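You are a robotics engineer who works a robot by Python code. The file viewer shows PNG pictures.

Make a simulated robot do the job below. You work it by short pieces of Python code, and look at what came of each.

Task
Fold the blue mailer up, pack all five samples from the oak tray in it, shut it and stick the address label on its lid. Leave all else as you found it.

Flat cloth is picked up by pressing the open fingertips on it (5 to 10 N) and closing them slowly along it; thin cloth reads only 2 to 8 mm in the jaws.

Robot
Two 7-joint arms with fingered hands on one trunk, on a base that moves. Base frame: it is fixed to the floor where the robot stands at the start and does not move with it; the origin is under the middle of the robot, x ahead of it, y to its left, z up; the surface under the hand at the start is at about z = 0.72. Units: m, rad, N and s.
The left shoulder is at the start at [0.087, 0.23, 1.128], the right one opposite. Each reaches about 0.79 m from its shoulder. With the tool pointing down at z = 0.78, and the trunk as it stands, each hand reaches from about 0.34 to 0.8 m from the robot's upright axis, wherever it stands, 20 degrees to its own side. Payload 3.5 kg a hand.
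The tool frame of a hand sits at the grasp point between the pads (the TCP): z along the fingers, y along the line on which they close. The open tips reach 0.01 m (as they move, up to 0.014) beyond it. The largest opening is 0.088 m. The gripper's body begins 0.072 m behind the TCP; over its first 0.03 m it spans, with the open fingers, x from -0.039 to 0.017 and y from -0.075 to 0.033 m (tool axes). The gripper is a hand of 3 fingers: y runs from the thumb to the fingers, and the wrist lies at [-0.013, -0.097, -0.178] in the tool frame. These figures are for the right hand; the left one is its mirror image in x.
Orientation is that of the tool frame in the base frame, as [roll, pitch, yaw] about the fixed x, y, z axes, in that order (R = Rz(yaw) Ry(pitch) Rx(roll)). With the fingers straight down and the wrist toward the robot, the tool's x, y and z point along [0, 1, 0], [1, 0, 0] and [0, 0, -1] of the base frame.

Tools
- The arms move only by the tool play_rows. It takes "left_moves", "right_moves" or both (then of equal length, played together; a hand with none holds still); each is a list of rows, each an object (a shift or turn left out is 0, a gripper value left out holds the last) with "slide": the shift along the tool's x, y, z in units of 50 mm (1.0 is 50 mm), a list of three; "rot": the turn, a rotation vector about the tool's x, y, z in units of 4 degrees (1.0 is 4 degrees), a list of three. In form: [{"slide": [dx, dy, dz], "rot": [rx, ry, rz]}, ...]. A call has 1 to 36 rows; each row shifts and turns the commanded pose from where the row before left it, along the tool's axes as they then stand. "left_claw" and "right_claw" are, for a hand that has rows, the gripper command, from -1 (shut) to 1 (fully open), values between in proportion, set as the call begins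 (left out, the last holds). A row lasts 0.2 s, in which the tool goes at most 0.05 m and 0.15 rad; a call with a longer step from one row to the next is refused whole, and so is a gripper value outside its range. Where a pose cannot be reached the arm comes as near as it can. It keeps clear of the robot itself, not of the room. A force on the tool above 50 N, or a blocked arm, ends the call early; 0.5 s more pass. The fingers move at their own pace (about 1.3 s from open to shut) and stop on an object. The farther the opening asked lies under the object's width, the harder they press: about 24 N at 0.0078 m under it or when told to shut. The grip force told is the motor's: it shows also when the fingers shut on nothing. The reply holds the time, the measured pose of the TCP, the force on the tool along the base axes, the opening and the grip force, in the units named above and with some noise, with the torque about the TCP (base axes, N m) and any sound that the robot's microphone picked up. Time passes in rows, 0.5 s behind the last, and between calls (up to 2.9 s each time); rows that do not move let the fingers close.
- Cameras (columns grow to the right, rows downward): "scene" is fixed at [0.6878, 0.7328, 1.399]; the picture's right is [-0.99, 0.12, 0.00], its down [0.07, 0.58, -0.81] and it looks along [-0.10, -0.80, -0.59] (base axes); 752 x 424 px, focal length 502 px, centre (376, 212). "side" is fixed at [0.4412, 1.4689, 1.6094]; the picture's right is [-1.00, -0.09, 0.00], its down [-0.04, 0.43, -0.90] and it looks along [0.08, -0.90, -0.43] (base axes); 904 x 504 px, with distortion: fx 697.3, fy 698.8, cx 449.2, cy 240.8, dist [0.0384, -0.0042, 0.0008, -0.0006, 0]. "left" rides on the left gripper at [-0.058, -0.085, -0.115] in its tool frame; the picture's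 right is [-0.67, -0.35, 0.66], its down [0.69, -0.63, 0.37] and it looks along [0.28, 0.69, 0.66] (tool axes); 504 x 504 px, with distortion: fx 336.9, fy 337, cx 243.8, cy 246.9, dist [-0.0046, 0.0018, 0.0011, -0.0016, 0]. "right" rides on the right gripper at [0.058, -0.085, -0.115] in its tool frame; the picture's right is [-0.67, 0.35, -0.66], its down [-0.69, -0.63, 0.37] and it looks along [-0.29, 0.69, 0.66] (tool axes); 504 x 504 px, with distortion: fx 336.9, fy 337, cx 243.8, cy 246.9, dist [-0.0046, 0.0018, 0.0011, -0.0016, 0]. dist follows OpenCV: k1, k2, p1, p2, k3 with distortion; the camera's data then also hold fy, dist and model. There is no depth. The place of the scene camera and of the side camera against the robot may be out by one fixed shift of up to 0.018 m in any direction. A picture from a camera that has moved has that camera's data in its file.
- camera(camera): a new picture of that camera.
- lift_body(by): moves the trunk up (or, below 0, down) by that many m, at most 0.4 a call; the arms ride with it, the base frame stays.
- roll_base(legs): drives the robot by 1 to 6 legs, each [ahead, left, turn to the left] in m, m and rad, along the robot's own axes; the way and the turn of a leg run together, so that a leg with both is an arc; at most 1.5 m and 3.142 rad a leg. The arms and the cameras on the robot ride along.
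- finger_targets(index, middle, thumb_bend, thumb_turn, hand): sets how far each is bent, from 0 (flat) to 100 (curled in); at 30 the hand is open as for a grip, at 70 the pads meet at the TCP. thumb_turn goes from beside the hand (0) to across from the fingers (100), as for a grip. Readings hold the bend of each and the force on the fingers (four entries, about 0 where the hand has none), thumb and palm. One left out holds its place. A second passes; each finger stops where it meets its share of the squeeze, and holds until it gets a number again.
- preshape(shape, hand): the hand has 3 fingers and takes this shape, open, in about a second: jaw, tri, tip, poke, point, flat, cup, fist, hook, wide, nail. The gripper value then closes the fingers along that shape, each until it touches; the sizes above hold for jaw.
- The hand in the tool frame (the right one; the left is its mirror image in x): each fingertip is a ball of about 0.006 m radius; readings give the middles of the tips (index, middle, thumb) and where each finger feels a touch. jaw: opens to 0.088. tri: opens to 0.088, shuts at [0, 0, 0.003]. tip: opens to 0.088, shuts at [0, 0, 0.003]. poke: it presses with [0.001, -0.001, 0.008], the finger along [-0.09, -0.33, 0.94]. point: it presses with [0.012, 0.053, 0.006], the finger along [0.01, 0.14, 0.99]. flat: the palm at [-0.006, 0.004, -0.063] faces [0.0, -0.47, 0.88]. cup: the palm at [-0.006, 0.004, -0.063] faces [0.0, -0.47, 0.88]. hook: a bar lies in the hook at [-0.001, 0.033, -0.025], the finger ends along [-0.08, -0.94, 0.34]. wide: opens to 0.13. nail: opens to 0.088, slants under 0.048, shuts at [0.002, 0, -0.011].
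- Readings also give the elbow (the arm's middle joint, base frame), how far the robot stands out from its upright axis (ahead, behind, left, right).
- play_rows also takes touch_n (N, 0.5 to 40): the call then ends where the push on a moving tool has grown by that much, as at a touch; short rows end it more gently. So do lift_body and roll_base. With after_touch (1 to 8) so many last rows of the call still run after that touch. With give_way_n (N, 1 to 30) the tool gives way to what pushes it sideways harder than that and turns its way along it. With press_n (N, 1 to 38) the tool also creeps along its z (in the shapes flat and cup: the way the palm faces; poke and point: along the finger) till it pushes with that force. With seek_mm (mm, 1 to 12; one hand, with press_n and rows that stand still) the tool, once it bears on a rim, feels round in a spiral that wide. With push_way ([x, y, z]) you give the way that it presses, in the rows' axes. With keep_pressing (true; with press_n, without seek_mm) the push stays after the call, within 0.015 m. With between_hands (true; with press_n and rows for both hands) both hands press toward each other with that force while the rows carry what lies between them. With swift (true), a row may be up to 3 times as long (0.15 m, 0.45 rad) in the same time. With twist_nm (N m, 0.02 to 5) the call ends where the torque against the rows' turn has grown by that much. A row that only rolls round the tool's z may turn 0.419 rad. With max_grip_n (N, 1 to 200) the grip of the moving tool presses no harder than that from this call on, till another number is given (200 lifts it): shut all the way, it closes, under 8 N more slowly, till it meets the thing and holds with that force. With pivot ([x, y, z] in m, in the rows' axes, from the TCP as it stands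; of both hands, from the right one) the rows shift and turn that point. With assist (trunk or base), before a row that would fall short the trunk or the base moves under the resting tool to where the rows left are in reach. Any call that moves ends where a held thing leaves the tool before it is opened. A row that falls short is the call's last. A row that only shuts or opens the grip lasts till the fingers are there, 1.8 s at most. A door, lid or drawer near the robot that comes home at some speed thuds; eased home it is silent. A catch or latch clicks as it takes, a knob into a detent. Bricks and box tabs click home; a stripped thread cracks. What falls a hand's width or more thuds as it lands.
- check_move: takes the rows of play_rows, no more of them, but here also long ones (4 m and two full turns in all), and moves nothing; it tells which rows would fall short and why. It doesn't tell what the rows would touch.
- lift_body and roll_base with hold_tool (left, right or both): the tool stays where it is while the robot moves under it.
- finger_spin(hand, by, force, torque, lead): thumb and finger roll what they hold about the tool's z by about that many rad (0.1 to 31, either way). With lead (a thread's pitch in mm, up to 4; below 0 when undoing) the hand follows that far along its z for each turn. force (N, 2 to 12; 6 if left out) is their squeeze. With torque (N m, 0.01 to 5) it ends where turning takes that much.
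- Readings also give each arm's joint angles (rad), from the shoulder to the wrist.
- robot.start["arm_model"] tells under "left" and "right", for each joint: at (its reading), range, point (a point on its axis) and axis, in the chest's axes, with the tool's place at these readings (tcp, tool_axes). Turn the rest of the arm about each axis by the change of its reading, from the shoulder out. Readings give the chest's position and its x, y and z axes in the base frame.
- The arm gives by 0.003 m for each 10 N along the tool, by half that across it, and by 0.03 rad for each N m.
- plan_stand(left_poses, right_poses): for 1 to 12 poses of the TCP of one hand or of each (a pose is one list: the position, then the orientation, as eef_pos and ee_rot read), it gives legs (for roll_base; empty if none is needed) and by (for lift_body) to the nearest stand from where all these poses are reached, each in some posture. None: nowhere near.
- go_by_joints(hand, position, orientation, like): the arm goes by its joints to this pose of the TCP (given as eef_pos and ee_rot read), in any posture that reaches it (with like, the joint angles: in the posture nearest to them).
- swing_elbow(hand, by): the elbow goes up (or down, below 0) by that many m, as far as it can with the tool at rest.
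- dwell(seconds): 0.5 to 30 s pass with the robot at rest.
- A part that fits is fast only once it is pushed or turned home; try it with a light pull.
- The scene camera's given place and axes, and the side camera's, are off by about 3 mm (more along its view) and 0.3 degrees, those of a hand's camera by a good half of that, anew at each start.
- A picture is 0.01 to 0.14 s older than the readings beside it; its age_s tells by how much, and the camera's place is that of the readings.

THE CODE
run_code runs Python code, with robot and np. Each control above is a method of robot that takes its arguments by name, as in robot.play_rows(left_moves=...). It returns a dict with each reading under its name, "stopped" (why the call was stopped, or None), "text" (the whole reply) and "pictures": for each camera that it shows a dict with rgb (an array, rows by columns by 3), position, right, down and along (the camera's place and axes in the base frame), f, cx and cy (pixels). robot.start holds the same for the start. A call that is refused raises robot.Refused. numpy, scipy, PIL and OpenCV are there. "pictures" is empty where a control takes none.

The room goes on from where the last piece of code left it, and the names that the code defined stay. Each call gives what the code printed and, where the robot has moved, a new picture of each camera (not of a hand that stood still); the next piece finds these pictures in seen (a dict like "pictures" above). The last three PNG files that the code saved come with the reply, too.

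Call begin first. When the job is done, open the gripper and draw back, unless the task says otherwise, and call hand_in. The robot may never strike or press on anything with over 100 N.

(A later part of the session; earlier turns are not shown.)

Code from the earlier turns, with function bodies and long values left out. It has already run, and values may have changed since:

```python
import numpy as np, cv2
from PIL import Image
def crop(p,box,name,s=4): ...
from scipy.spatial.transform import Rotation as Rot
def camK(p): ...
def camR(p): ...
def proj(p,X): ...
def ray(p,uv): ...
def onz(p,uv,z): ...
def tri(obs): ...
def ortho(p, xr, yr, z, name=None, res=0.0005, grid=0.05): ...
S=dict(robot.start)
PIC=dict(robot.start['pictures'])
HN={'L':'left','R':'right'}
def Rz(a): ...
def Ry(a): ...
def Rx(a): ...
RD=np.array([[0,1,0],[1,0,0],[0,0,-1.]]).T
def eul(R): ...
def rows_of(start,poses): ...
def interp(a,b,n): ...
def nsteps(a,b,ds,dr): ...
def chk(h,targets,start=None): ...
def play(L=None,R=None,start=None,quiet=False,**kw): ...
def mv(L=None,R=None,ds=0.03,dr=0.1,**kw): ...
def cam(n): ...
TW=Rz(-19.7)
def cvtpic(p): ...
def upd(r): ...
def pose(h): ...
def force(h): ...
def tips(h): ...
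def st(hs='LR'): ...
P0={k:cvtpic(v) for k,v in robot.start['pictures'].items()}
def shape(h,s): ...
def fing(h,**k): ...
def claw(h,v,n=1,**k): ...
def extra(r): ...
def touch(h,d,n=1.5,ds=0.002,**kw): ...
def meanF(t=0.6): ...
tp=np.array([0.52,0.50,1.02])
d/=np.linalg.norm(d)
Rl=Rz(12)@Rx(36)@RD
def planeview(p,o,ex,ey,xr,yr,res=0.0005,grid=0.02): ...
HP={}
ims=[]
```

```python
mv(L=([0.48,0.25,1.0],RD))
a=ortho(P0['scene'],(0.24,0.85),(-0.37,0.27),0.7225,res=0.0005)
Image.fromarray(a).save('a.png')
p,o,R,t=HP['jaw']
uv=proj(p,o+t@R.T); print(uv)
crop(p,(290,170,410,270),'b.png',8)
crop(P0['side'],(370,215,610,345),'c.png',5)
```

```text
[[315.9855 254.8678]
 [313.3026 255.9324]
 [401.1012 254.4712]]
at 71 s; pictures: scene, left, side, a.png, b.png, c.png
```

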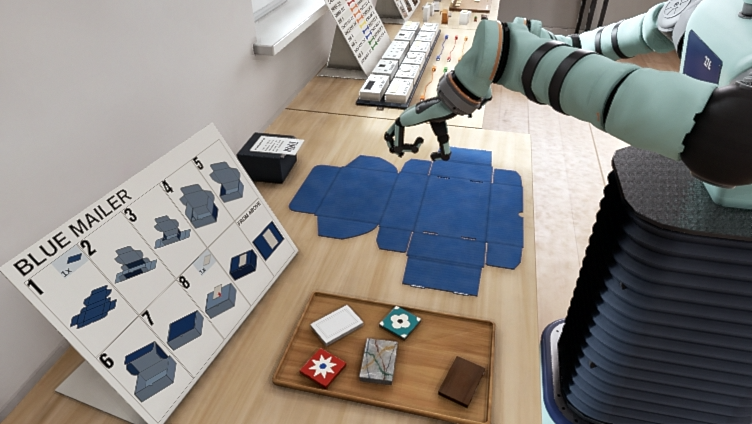

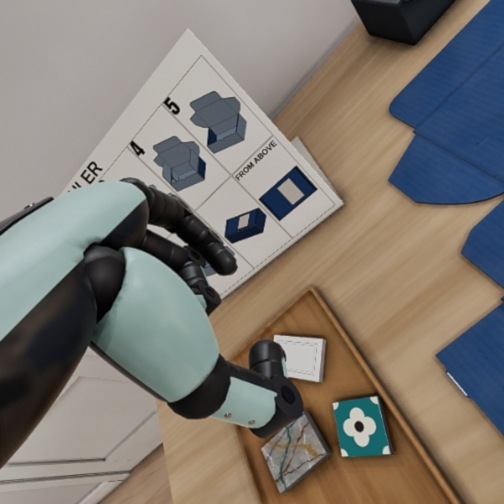

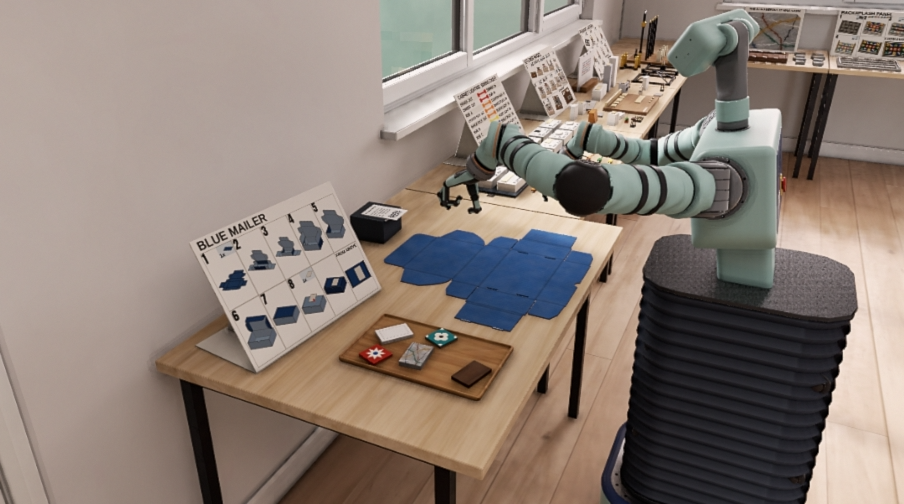

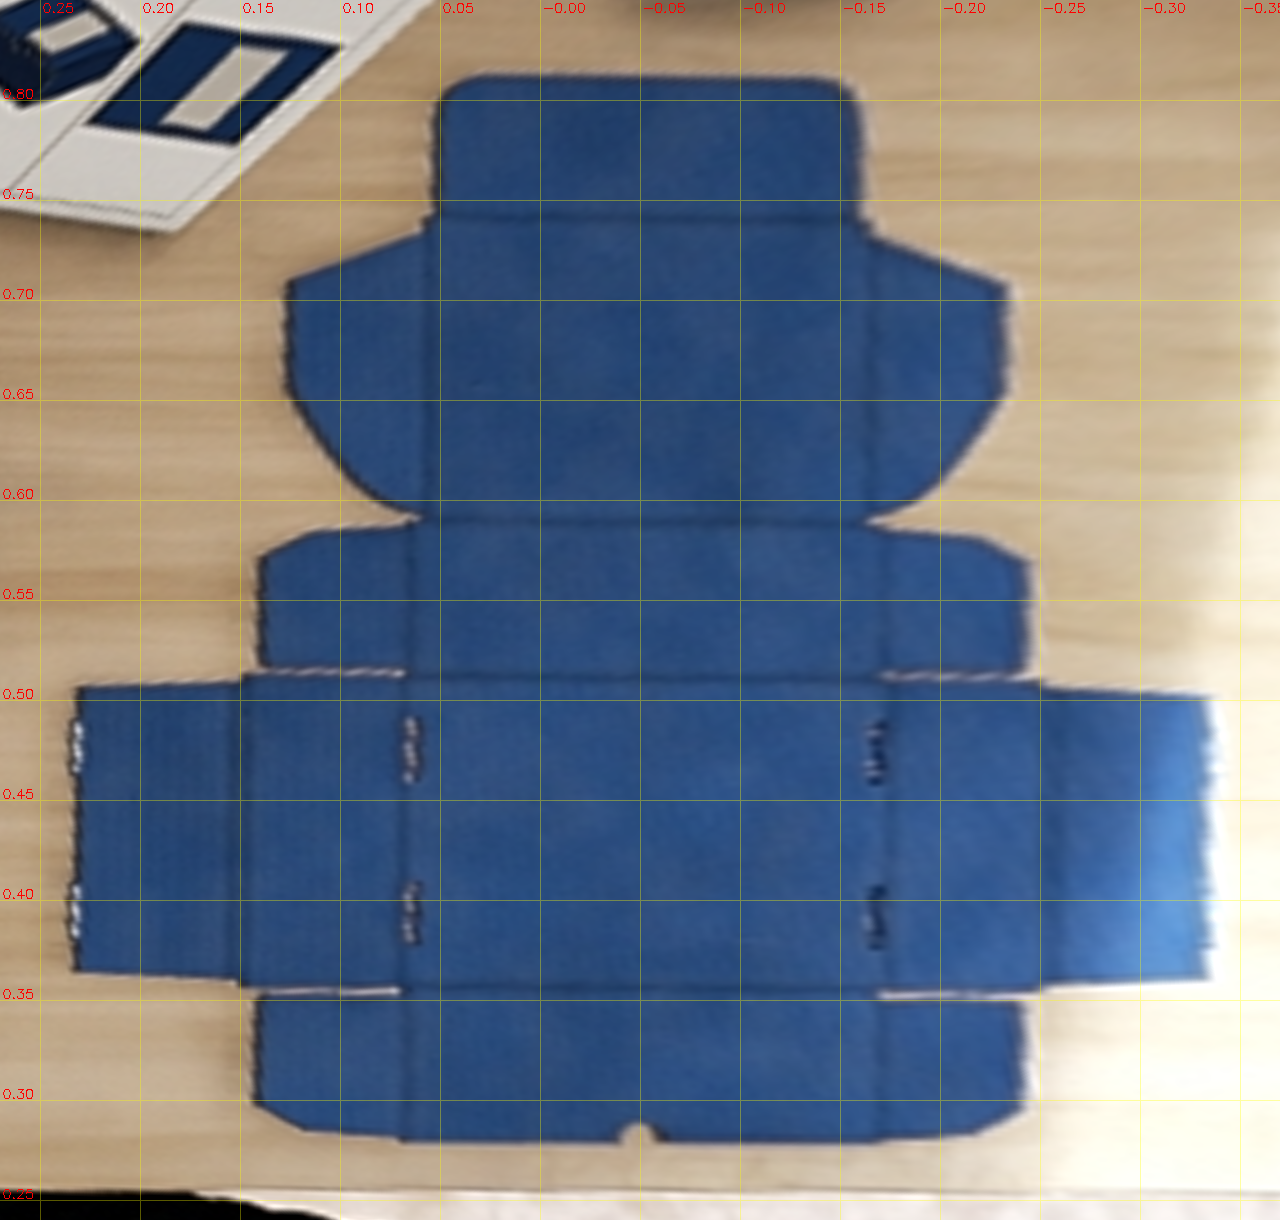

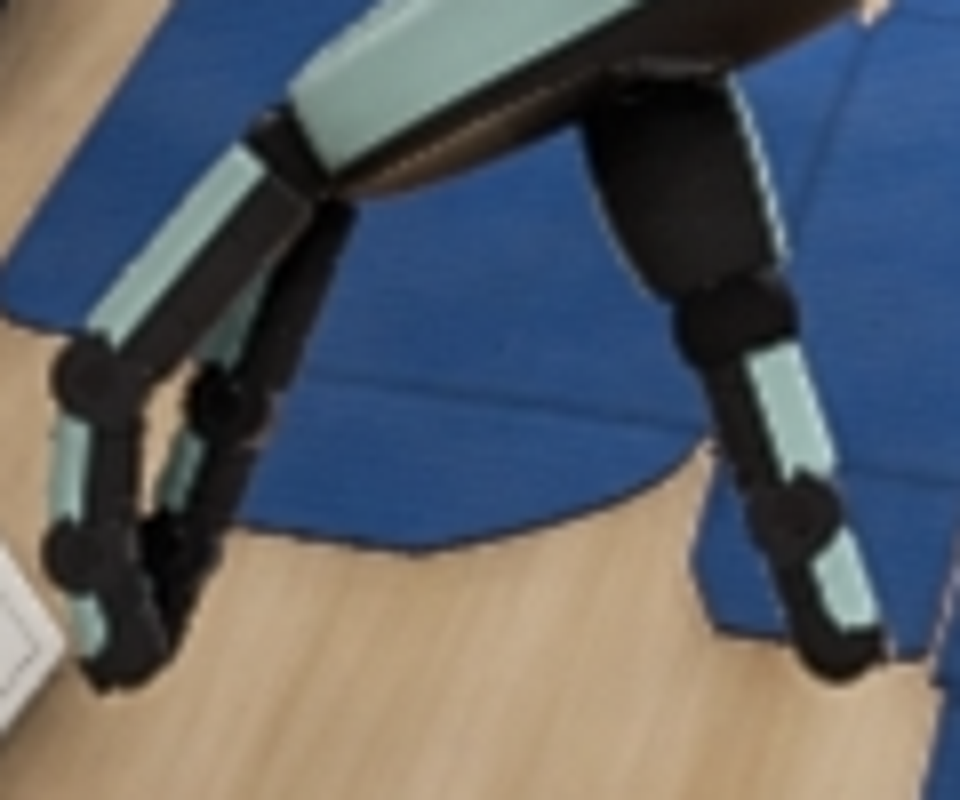

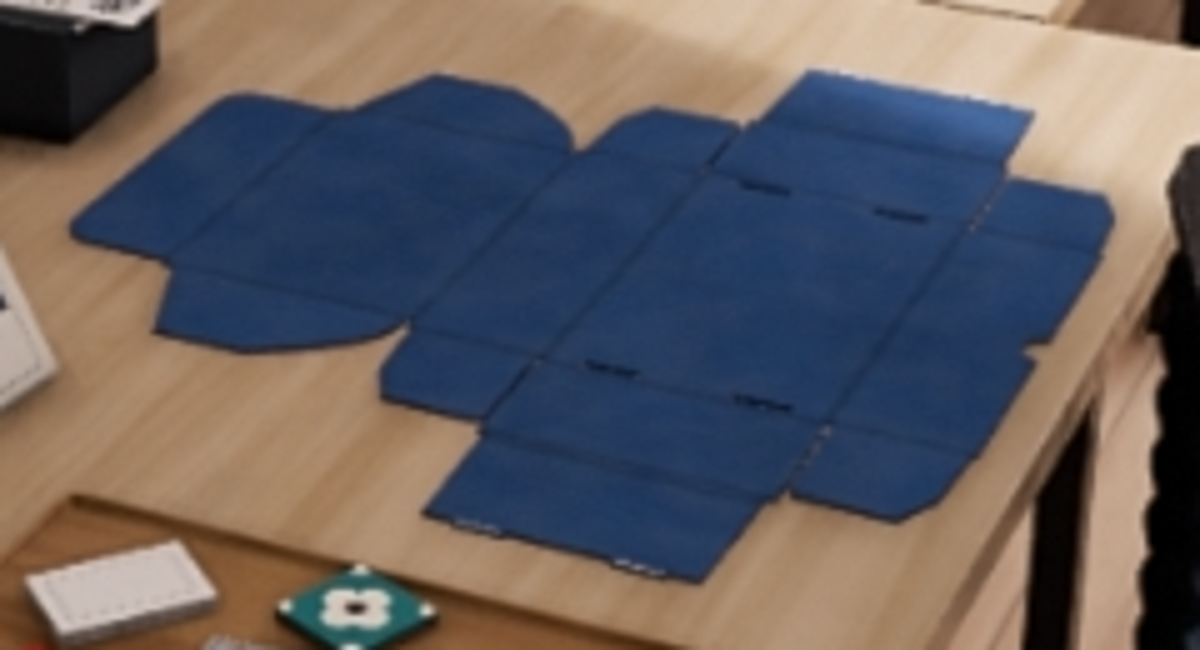

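```python
from scipy.optimize import least_squares
W=np.array([(0.4685,0.0705),(0.3865,0.0705),(0.467,-0.1595),(0.3855,-0.159),(0.699,-0.2245),(0.581,-0.156),(0.583,0.064),(0.733,0.064),(0.730,-0.158)]); W=np.c_[W,np.full(len(W),0.7225)]
Sx=np.array([(0.475,0.064),(0.394,0.064),(0.474,-0.168),(0.392,-0.168),(0.7075,-0.234),(0.5895,-0.163),(0.591,0.056),(0.7425,0.0575),(0.7405,-0.166)]); Sx=np.c_[Sx,np.full(len(Sx),0.7225)]
uvS=proj(P0['scene'],Sx)
p,o,R,t=HP['jaw']; TT=(o+t@R.T)
Ws=np.vstack([W,TT[2],TT[1]]); uvS=np.vstack([uvS,[394.3,249.6],[305.2,250.8]])
uvD=np.array([(612,369),(763,402),(766,188),(901,215),(436,73),(574,153),(410,320),(165,262)])/5+[370-0.4,215-0.4]
def adj(p,x):
    q=dict(p); q['position']=p['position']+x[:3]; Q=Rot.from_rotvec(x[3:]).as_matrix()
    for k in ('right','down','along'): q[k]=Q@p[k]
    return q
def res(x):
    a=np.r_[x[:3]+x[3:6],x[6:9]]; b=np.r_[x[:3]+x[9:12],x[12:15]]
    return np.r_[(proj(adj(P0['scene'],a),Ws)-uvS).ravel()/0.5,(proj(adj(P0['side'],b),W[:8])-uvD).ravel()/0.5,x[:3]/0.012,x[3:6]/0.003,x[9:12]/0.003,x[6:9]/0.005,x[12:15]/0.005]
s=least_squares(res,np.zeros(15)); x=s.x; print(x,np.round(s.fun[:38]*0.5,1))
ADJ={'scene':np.r_[x[:3]+x[3:6],x[6:9]],'side':np.r_[x[:3]+x[9:12],x[12:15]]}
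def upd(r):
    for k,v in r.items():
        if k=='pictures':
            for n,p in v.items():
                q=cvtpic(p)
                if n in ADJ: q=adj(q,ADJ[n])
                PIC[n]=q
        else: S[k]=v
    return r
for k in ADJ: P0[k]=adj(P0[k],ADJ[k])
AM=robot.start['arm_model']
def chest():
    return TW.T@np.array(S['chest position']), TW.T@np.array(S['chest axes']).T
def fk(h,q,full=False,ch=None):
    m=AM[HN[h]]; Rr=np.eye(3); t=np.zeros(3); pts=[]; axs=[]
    for i in range(7):
        a=np.array(m['axis'][i]); a=a/np.linalg.norm(a); c=np.array(m['point'][i])
        pts.append(Rr@c+t); axs.append(Rr@a)
        Q=cv2.Rodrigues(a*(q[i]-m['at'][i]))[0]
        t=Rr@(c-Q@c)+t; Rr=Rr@Q
    c0,C=ch or chest()
    p=c0+C@(Rr@np.array(m['tcp'])+t); R=C@Rr@np.array(m['tool_axes']).T
    if full: return p,R,c0+np.array(pts)@C.T,np.array(axs)@C.T
    return p,R
for h in 'LR':
    p,R=fk(h,S[HN[h]+'_joint angles']); print(p-pose(h)[0],np.degrees(Rot.from_matrix(R.T@pose(h)[1]).magnitude()))
print(chest())
```

```text
[-0.0088 -0.0008 -0.0077 -0.0006 -0.0007 -0.0004 -0.0012 -0.0017  0.0017  0.      0.0007 -0.0001  0.0014 -0.0004 -0.0005] [-0.5 -0.1  0.4 -0.  -0.  -0.   0.1  0.1 -0.3  0.1  0.2 -0.3 -0.4  0.3 -0.2 -0.1  0.4 -0.  -0.2 -0.1  0.4  0.1 -0.2  0.  -0.1  0.2 -0.4 -0.1  0.3  0.1  0.3
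 -0.1  0.2  0.   0.6 -0.3 -0.7  0.2]
[-0.0022  0.0013  0.0009] 0.2494033655815502
[-0.0021  0.0018  0.0026] 0.13075261685742062
(array([-0.0577, -0.0319,  1.1083]), array([[ 0.9817,  0.0016,  0.1904],
       [-0.0017,  1.    , -0.0001],
       [-0.1904, -0.0002,  0.9817]]))
at 71 s; pictures: none, as the robot has not moved
```

```python
shape('L','jaw')
shape('R','nail'); claw('R',-0.1,6); print(S['right_fingertips'],S['right_bend'])
fing('R',index=93); meanF(0.6); print(S['right_fingertips'],S['right_bend'],S['right_shape'])
RL=Rz(-70)@RD
print(chk('L',[(np.array([0.45,0.03,0.85]),RL),(np.array([0.45,0.03,0.73]),RL)]))
print(chk('R',[(np.array([0.29,-0.1,0.85]),Rz(10)@RD),(np.array([0.29,-0.1,0.715]),Rz(10)@RD)]))
```

```text
[[0.0008, 0.0243, -0.011], [-0.0085, -0.0027, -0.0388], [0.0014, -0.0265, -0.0128]] [60.0, 93.0, 39.0, 100.0]
[[0.0039, -0.0122, -0.038], [-0.0085, -0.0027, -0.0388], [0.0024, -0.0276, -0.0102]] [93.0, 93.0, 39.0, 100.0] fingers
every row is in reach
left fingertips at the last pose, as now bent (base frame): [[0.429, -0.171, 0.729], [0.444, -0.172, 0.728], [0.434, -0.072, 0.73]]
every row is in reach
right fingertips at the last pose, as now bent (base frame): [[0.229, -0.184, 0.755], [0.236, -0.198, 0.756], [0.214, -0.184, 0.728]]
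at 77 s; pictures: scene, right, left, side
```

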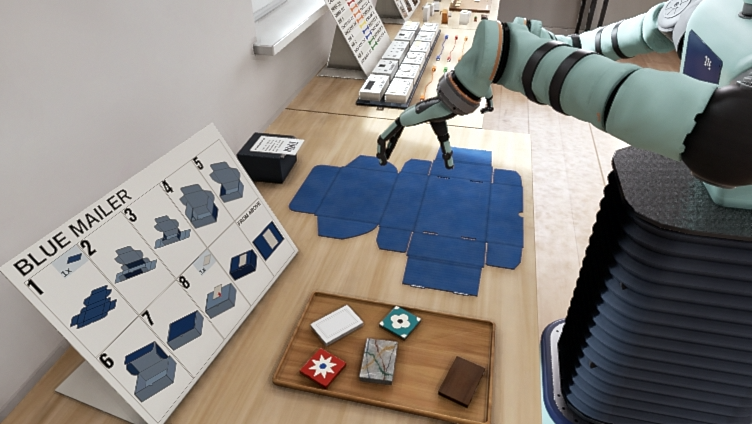

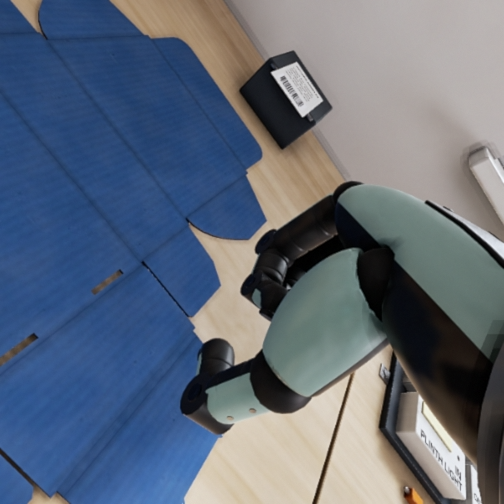

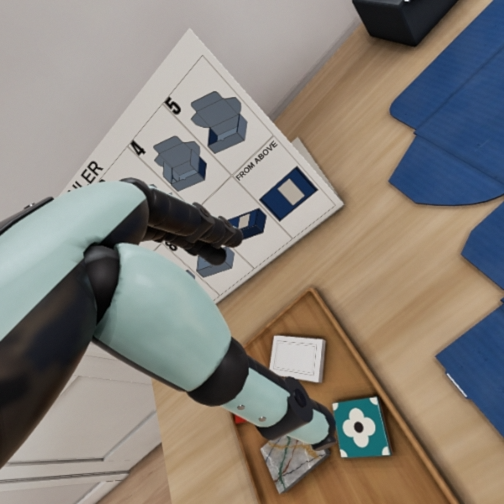

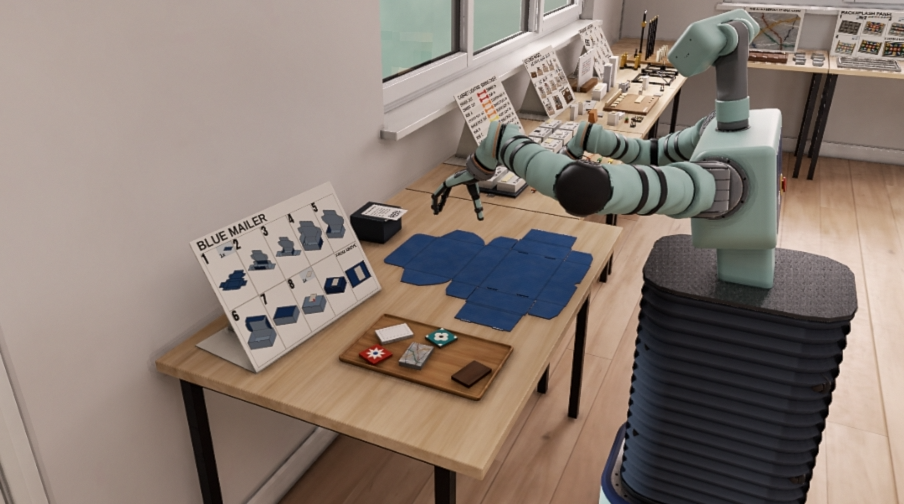

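```python
Z0={'slide':[0,0,0],'rot':[0,0,0]}
def hold(h,n=8,rows=8,keep=True,**kw):
    r=upd(robot.play_rows(**{HN[h]+'_moves':[Z0]*rows},press_n=n,keep_pressing=keep,**kw)); extra(r); return r
def at(h,i,X,R):
    "tool pose that puts fingertip i at X"
    return (np.array(X,float)-R@np.array(S[HN[h]+'_fingertips'][i]),R)
def mF(h): return TW.T@np.array(S[HN[h]+'_mean force'])
def play(L=None,R=None,start=None,quiet=False,**kw):
    rows={}
    for h,ps in (('L',L),('R',R)):
        if ps is not None:
            s=(start or {}).get(h) or pose(h)
            rows[HN[h]+'_moves']=rows_of(s,ps)
    n=max(len(v) for v in rows.values())
    for k in rows:
        rows[k]+= [Z0]*(n-len(rows[k]))
    for i in range(0,n,36):
        r=upd(robot.play_rows(**{k:v[i:i+36] for k,v in rows.items()},**kw))
        if not quiet: extra(r)
        if r['stopped']: break
    return r
def extra(r):
    keys=tuple(k+':' for k in robot.start.keys())
    for l in r['text'].split('\n'):
        if l.strip() and not l.startswith(keys) and 'joints allow' not in l and 'mean force' not in l and '_touch:' not in l: print('  >>',l.replace('; the commanded pose now lies on the row\'s line, as far along as the tool got','').replace('the force on the tool changed by as much as was asked','touch'))
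RR=Rz(5)@RD
mv(R=at('R',2,[0.258,-0.10,0.82],RR),L=([0.45,0.12,0.92],Rz(-35)@RD))
mv(L=([0.45,0.015,0.80],RL))
mv(L=([0.45,0.015,0.738],RL))
touch('L',[0,0,-0.015],n=2); hold('L',8); st('L'); print(tips('L'))
mv(R=at('R',2,[0.258,-0.10,0.737],RR))
touch('R',[0,0,-0.015],n=1.5,ds=0.001); st('R'); print(tips('R')[2])
crop(cam('left'),(252,200,504,504),'a.png',3); crop(cam('right'),(100,280,330,504),'b.png',3)
```

```text
>> stopped in row 5 (left hand): touch
  >> left_still pressing with: 8
L [0.4513 0.0145 0.7299] z [ 0.01 -0.02 -1.  ] y [ 0.35 -0.94  0.02] F [-1.   2.   8.6] w 0.0822 jaw ff [0.0, 8.6, 0.0, 0.0, 0.0, 0.1] q [ 1.23  0.73 -1.31  1.45  1.66 -0.75 -0.15]
[[ 0.4638 -0.0334  0.7294]
 [ 0.4765 -0.0296  0.7277]
 [ 0.4342  0.0613  0.7284]]
  >> left_still pressing with: 8
  >> left_still pressing with: 8
  >> stopped in row 14 (right hand): touch
R [ 0.2857 -0.0992  0.7158] z [-0. -0. -1.] y [ 1.    0.09 -0.  ] F [-0.2  0.2  1. ] w 0.0161 fingers ff [0.0, 0.0, 0.1, 0.0, 0.6, 0.0] q [ 0.67  0.62 -1.15  2.19  0.66 -1.93  1.96]
[ 0.258  -0.0992  0.726 ]
at 90 s; pictures: scene, right, left, side, a.png, b.png
```

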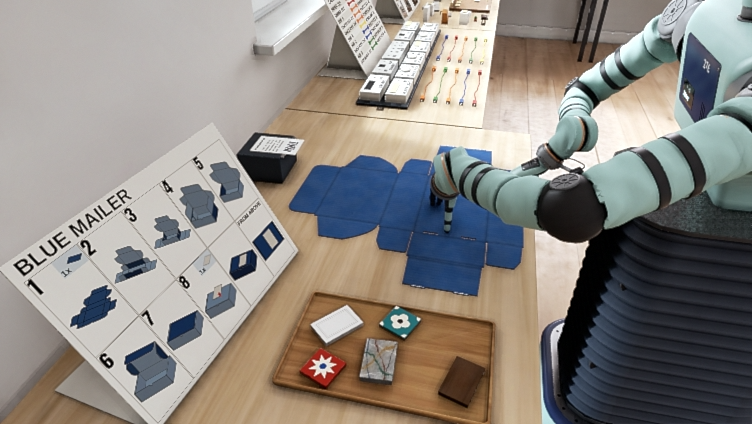

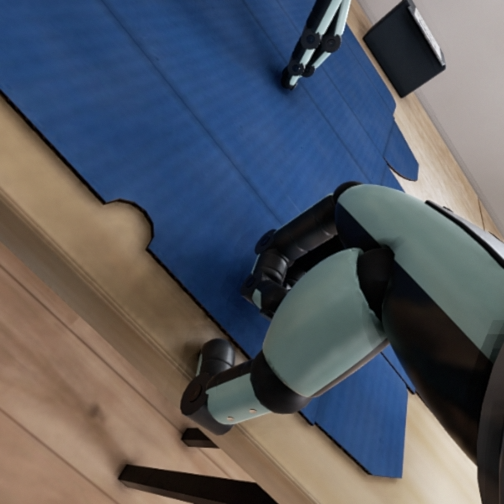

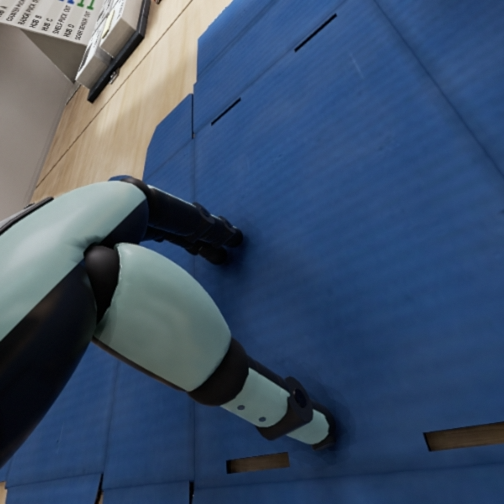

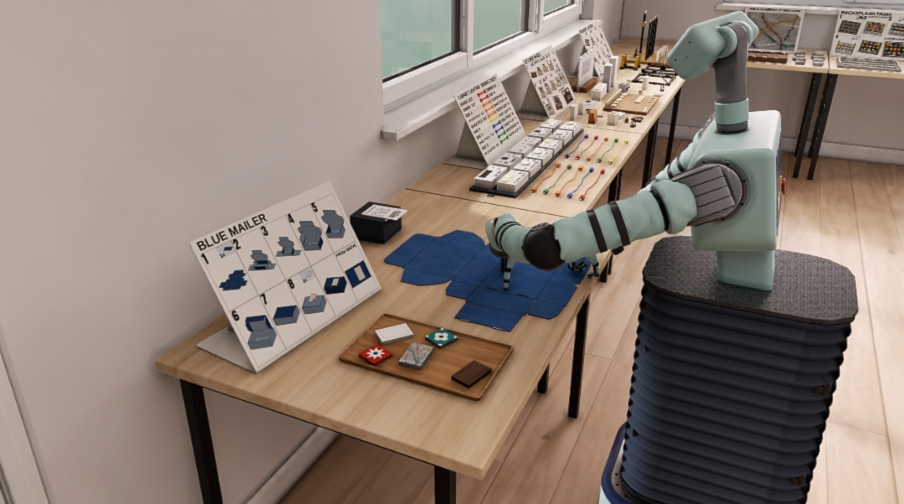

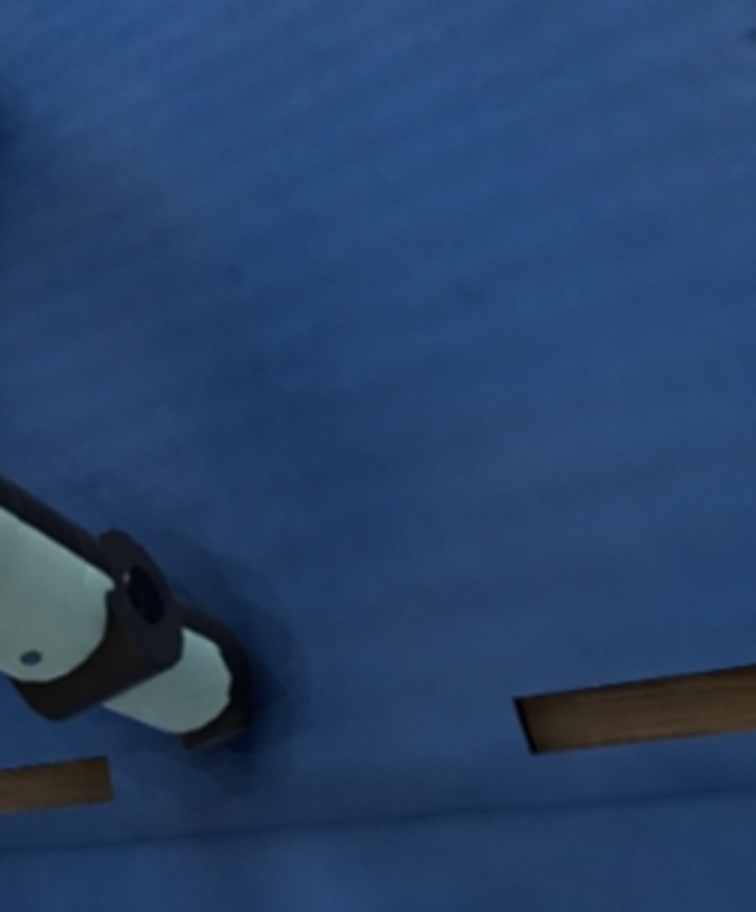

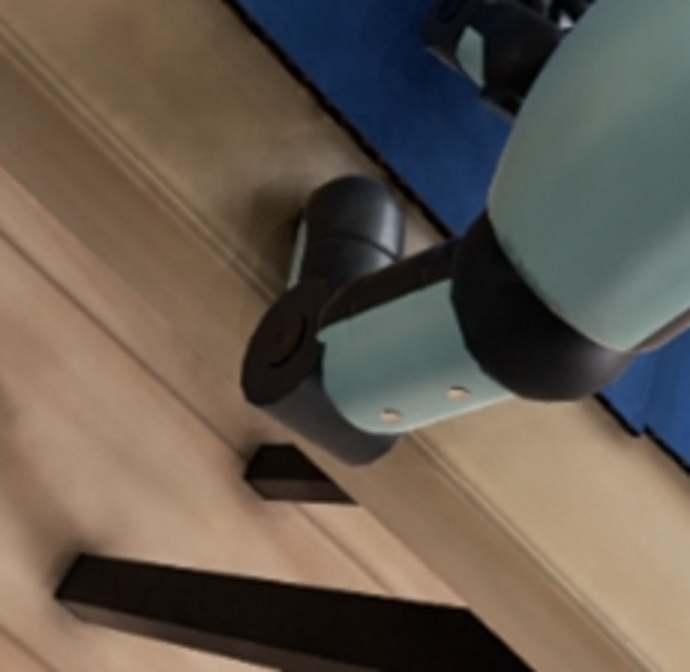

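```python
p,R=pose('L')
mv(L=(p+[0,0,0.003],Rz(-70)@Ry(-1.5)@RD)); hold('L',10); st('L')
def slide(h,d,n,**kw):
    R=pose(h)[1]; s=list(map(float,R.T@np.array(d,float)/n/0.05))
    r=upd(robot.play_rows(**{HN[h]+'_moves':[{'slide':s,'rot':[0,0,0]}]*n},**kw)); extra(r); return r
def extra(r):
    keys=tuple(k+':' for k in robot.start.keys())
    for l in r['text'].split('\n'):
        if l.strip() and not l.startswith(keys) and 'joints allow' not in l and 'mean force' not in l and '_touch:' not in l and 'still pressing' not in l: print('  >>',l.replace('; the commanded pose now lies on the row\'s line, as far along as the tool got','').replace('the force on the tool changed by as much as was asked','touch'))
for i in range(4):
    slide('R',[0.004,0,0],4,press_n=1.5)
    print(tips('R')[2],np.round(force('R'),1),S['right_finger forces'],np.round(force('L'),1))
    if force('R')[0]<-4: break
crop(cam('right'),(50,180,330,504),'b.png',3)
```

```text
>> left_still pressing with: 10
L [0.4516 0.0144 0.7313] z [ 0.01 -0.02 -1.  ] y [ 0.34 -0.94  0.03] F [-0.8  0.5 11.4] w 0.079 jaw ff [0.0, 10.2, 0.0, 0.1, 0.6, 0.0] q [ 1.22  0.73 -1.31  1.45  1.67 -0.74 -0.18]
[ 0.2624 -0.1     0.7262] [-0.5 -0.6  1.4] [0.0, 0.0, 0.0, 0.0, 1.0, 0.0] [ 1.1 -1.8 10.2]
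[ 0.2649 -0.0991  0.7256] [-0.6  0.8  0.9] [0.0, 0.0, 0.1, 0.1, 0.8, 0.0] [ 1.3 -0.9 10. ]
[ 0.2682 -0.101   0.7274] [-5.1 -1.5  2.6] [0.0, 0.0, 0.1, 0.0, 6.5, 0.0] [ 0.8 -0.5  9.8]
at 96 s; pictures: scene, right, left, side, b.png
```

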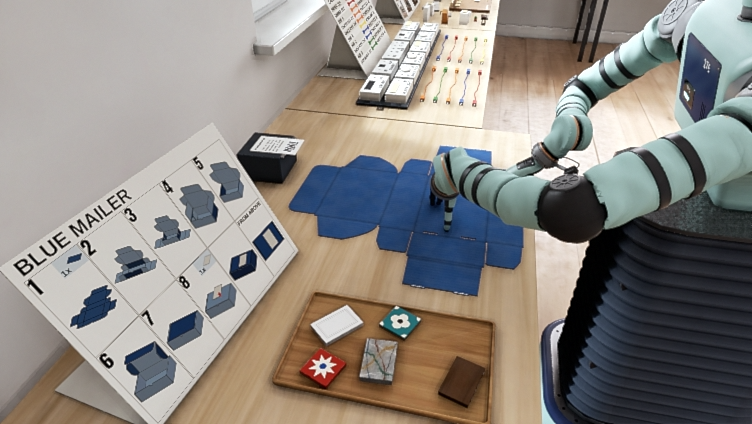

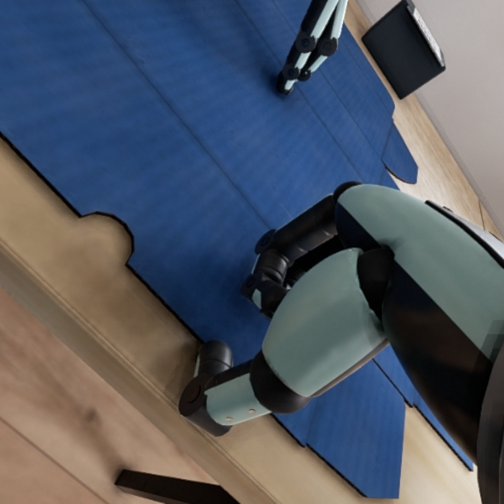

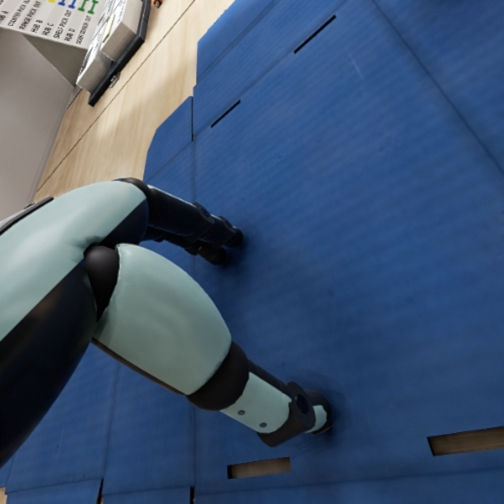

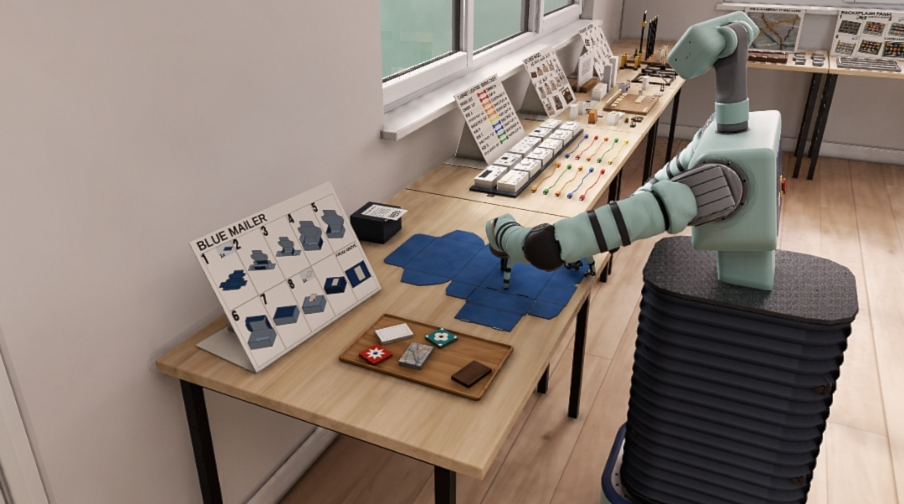

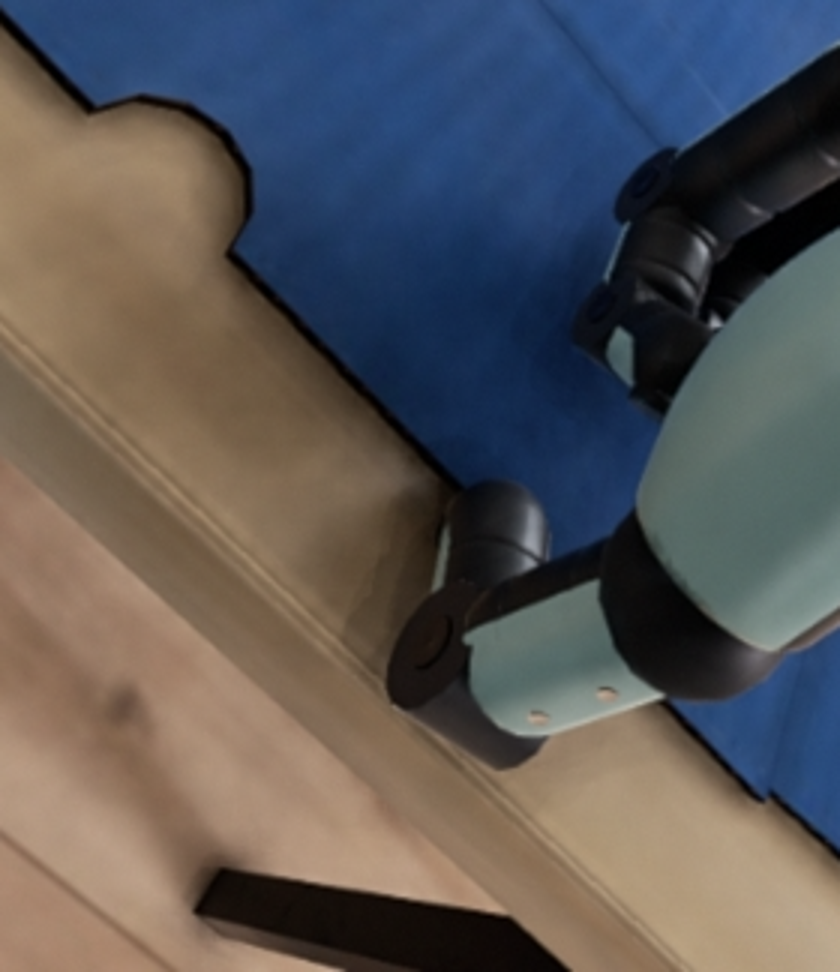

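```python
print(S.get('right_touch'))
ims=[]
for i in range(3):
    slide('R',[0.0007,0,0.003],3)
    print(tips('R')[2],np.round(force('R'),1),S['right_finger forces'],S.get('right_touch'))
    ims.append(cv2.resize(cam('right')['rgb'][180:504,50:330],None,fx=1.6,fy=1.6))
Image.fromarray(np.hstack(ims)).save('a.png')
```

```text
[None, None, [-0.0001, -0.0248, -0.0058]]
[ 0.269  -0.0997  0.729 ] [-4.7 -0.3 -0.8] [0.0, 0.0, 0.1, 0.1, 4.4, 0.0] [None, None, [-0.0004, -0.0236, -0.0039]]
[ 0.27   -0.1014  0.7297] [-3.4 -0.2  0.3] [0.0, 0.0, 0.1, 0.0, 4.3, 0.0] [None, None, [-0.0012, -0.0245, -0.0044]]
[ 0.2705 -0.0997  0.733 ] [-2.8 -0.8 -1.5] [0.0, 0.0, 0.1, 0.0, 2.5, 0.0] [None, None, [-0.0024, -0.0243, -0.0043]]
at 101 s; pictures: scene, right, side, a.png
```

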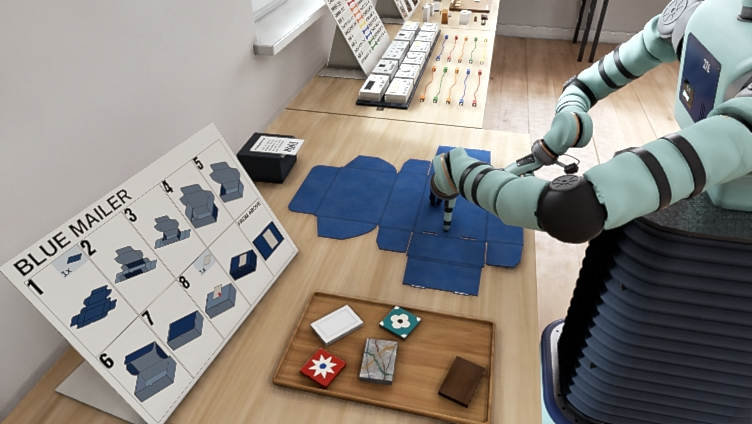

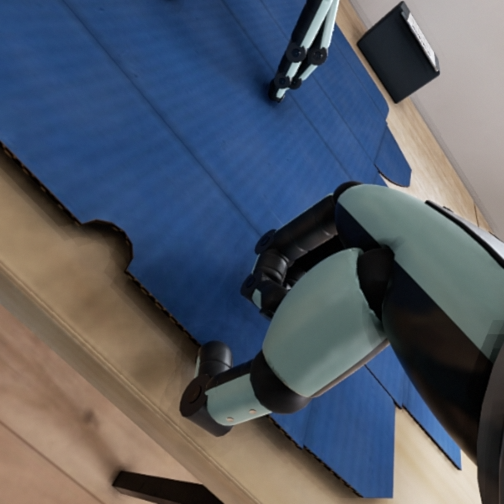

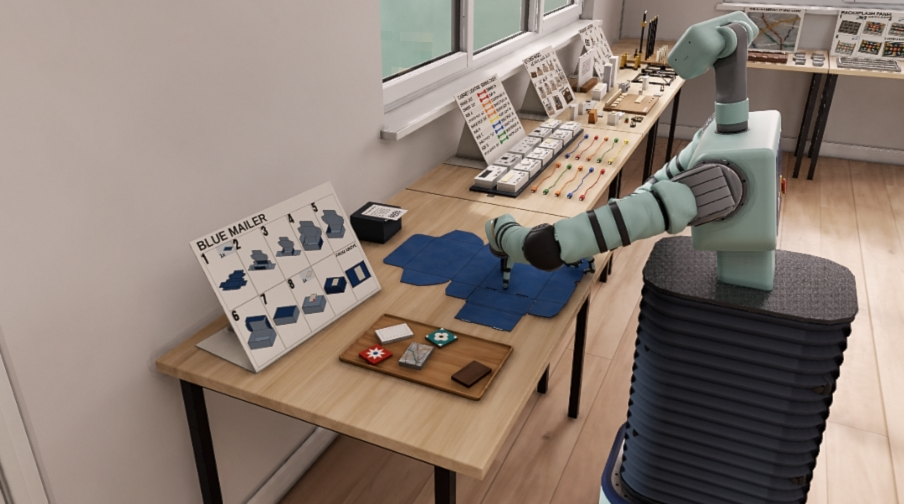

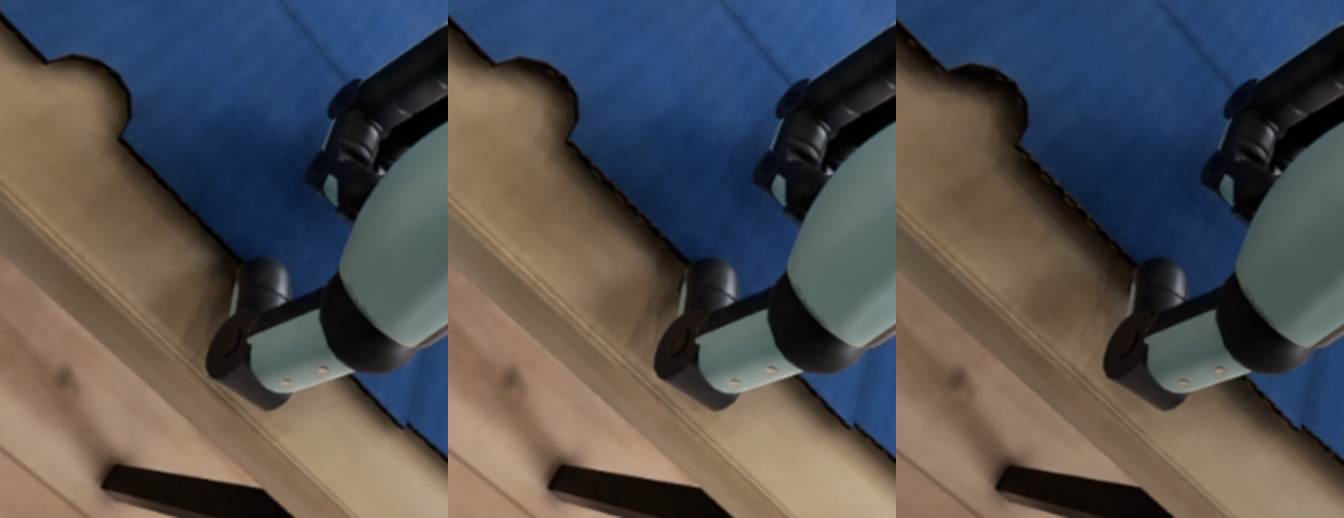

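```python
def rotabout(ps,c,axis,deg):
    Q=Rot.from_rotvec(np.array(axis,float)/np.linalg.norm(axis)*np.radians(deg)).as_matrix(); c=np.array(c,float)
    return (c+Q@(ps[0]-c),Q@ps[1])
def arc(h,c,axis,deg,n,shift=(0,0,0),**kw):
    s=pose(h); ps=[rotabout((s[0]+np.array(shift)*i/n,s[1]),c,axis,deg*i/n) for i in range(1,n+1)]
    return play(**{h:ps},**kw)
CF=np.array([0.350,0,0.7215])
ims=[]
for i in range(3):
    arc('R',CF,[0,1,0],10,5,shift=(0.0003,0,0))
    t=tips('R')[2]; print(t,np.hypot(*(t-CF)[[0,2]]),np.round(force('R'),1),S['right_finger forces'],S.get('right_touch'))
    ims.append(cv2.resize(cam('right')['rgb'][100:504,0:330],None,fx=1.3,fy=1.3))
Image.fromarray(np.hstack(ims)).save('a.png')
```

```text
[ 0.2778 -0.1013  0.7484] 0.07710252254350432 [-0.1  0.7  0.4] [0.0, 0.0, 0.1, 0.0, 0.0, 0.1] [None, None, [-0.0024, -0.0243, -0.0043]]
[ 0.2842 -0.1015  0.7604] 0.07645897694485877 [0.  0.  0.2] [0.0, 0.0, 0.0, 0.1, 0.0, 0.0] [None, None, [-0.0024, -0.0243, -0.0043]]
[ 0.2923 -0.1001  0.7713] 0.07620501194456325 [ 0.7 -0.5 -0.6] [0.0, 0.0, 0.0, 0.1, 0.1, 0.0] [None, None, [-0.0024, -0.0243, -0.0043]]
at 107 s; pictures: scene, right, side, a.png
```

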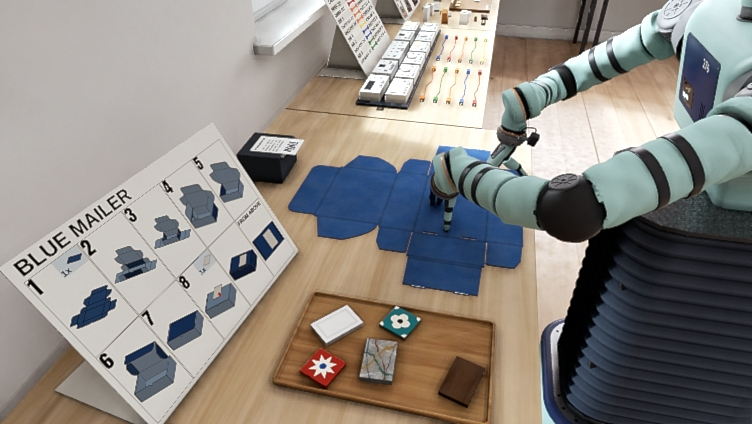

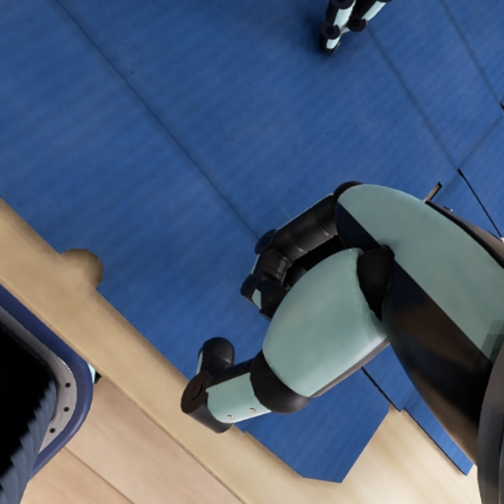

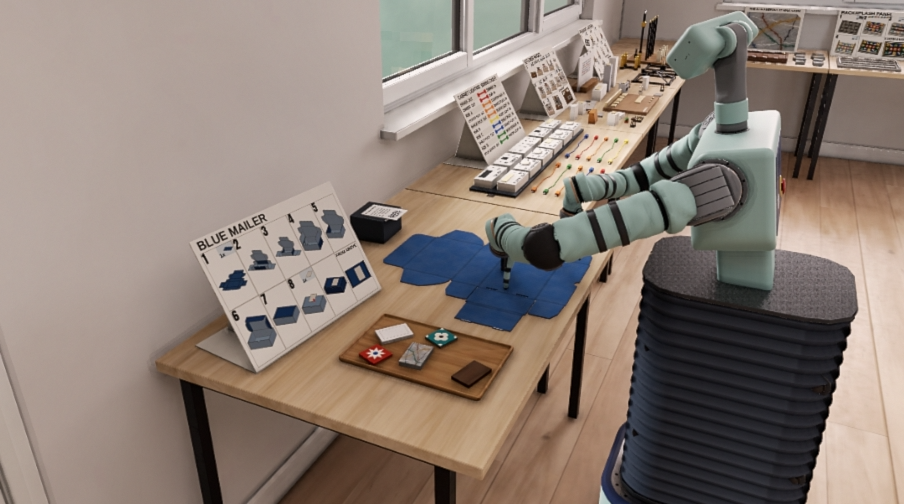

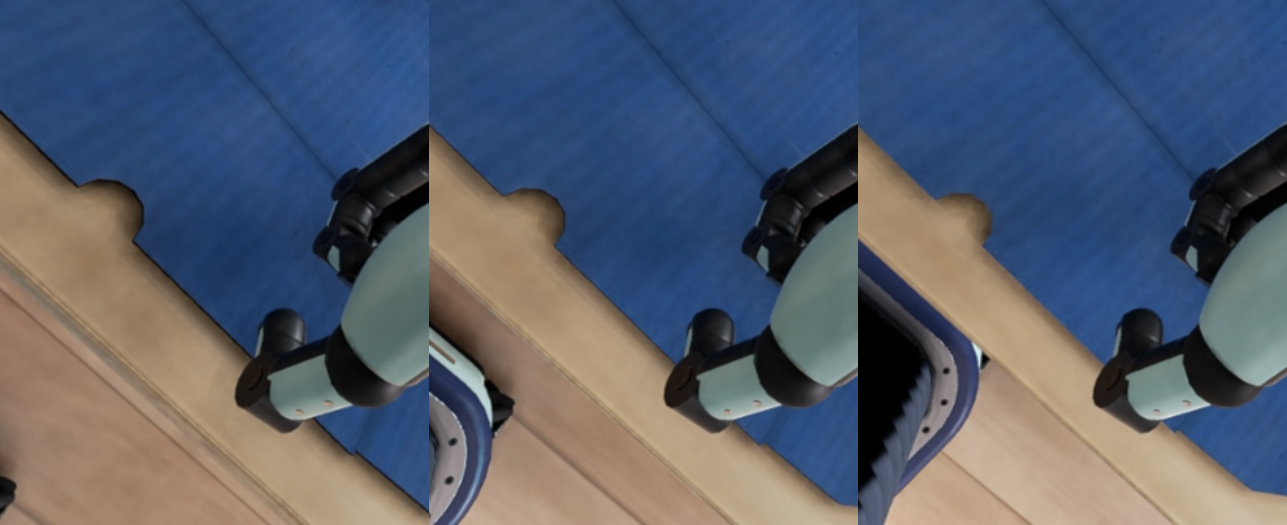

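```python
mv(R=([0.32,-0.2,0.88],Rz(10)@RD))
slide('L',[-0.055,0,0],18,press_n=6)
st('L'); print(tips('L'))
p,R=pose('L'); mv(L=(p+[0,0,0.05],R))
mv(L=([0.42,0.10,0.90],Rz(-30)@Ry(10)@RD))
r=upd(robot.roll_base(legs=[[-0.06,0,0]])); extra(r); print(S['robot x, y, heading'])
ortho(cam('scene'),(0.15,0.8),(-0.37,0.32),0.7225,'a.png',res=0.0007);
```

```text
L [0.3959 0.0126 0.7312] z [ 0.01 -0.02 -1.  ] y [ 0.34 -0.94  0.02] F [ 3.  -1.5  5.7] w 0.0812 jaw ff [0.0, 5.8, 0.0, 0.0, 0.1, 0.0] q [ 1.18  0.82 -1.34  1.71  1.41 -0.73  0.12]
[[ 0.4083 -0.0353  0.7308]
 [ 0.4221 -0.0316  0.7292]
 [ 0.3785  0.06    0.7295]]
[-0.1494, 0.0179, -0.349]
at 119 s; pictures: scene, right, left, side, a.png
```

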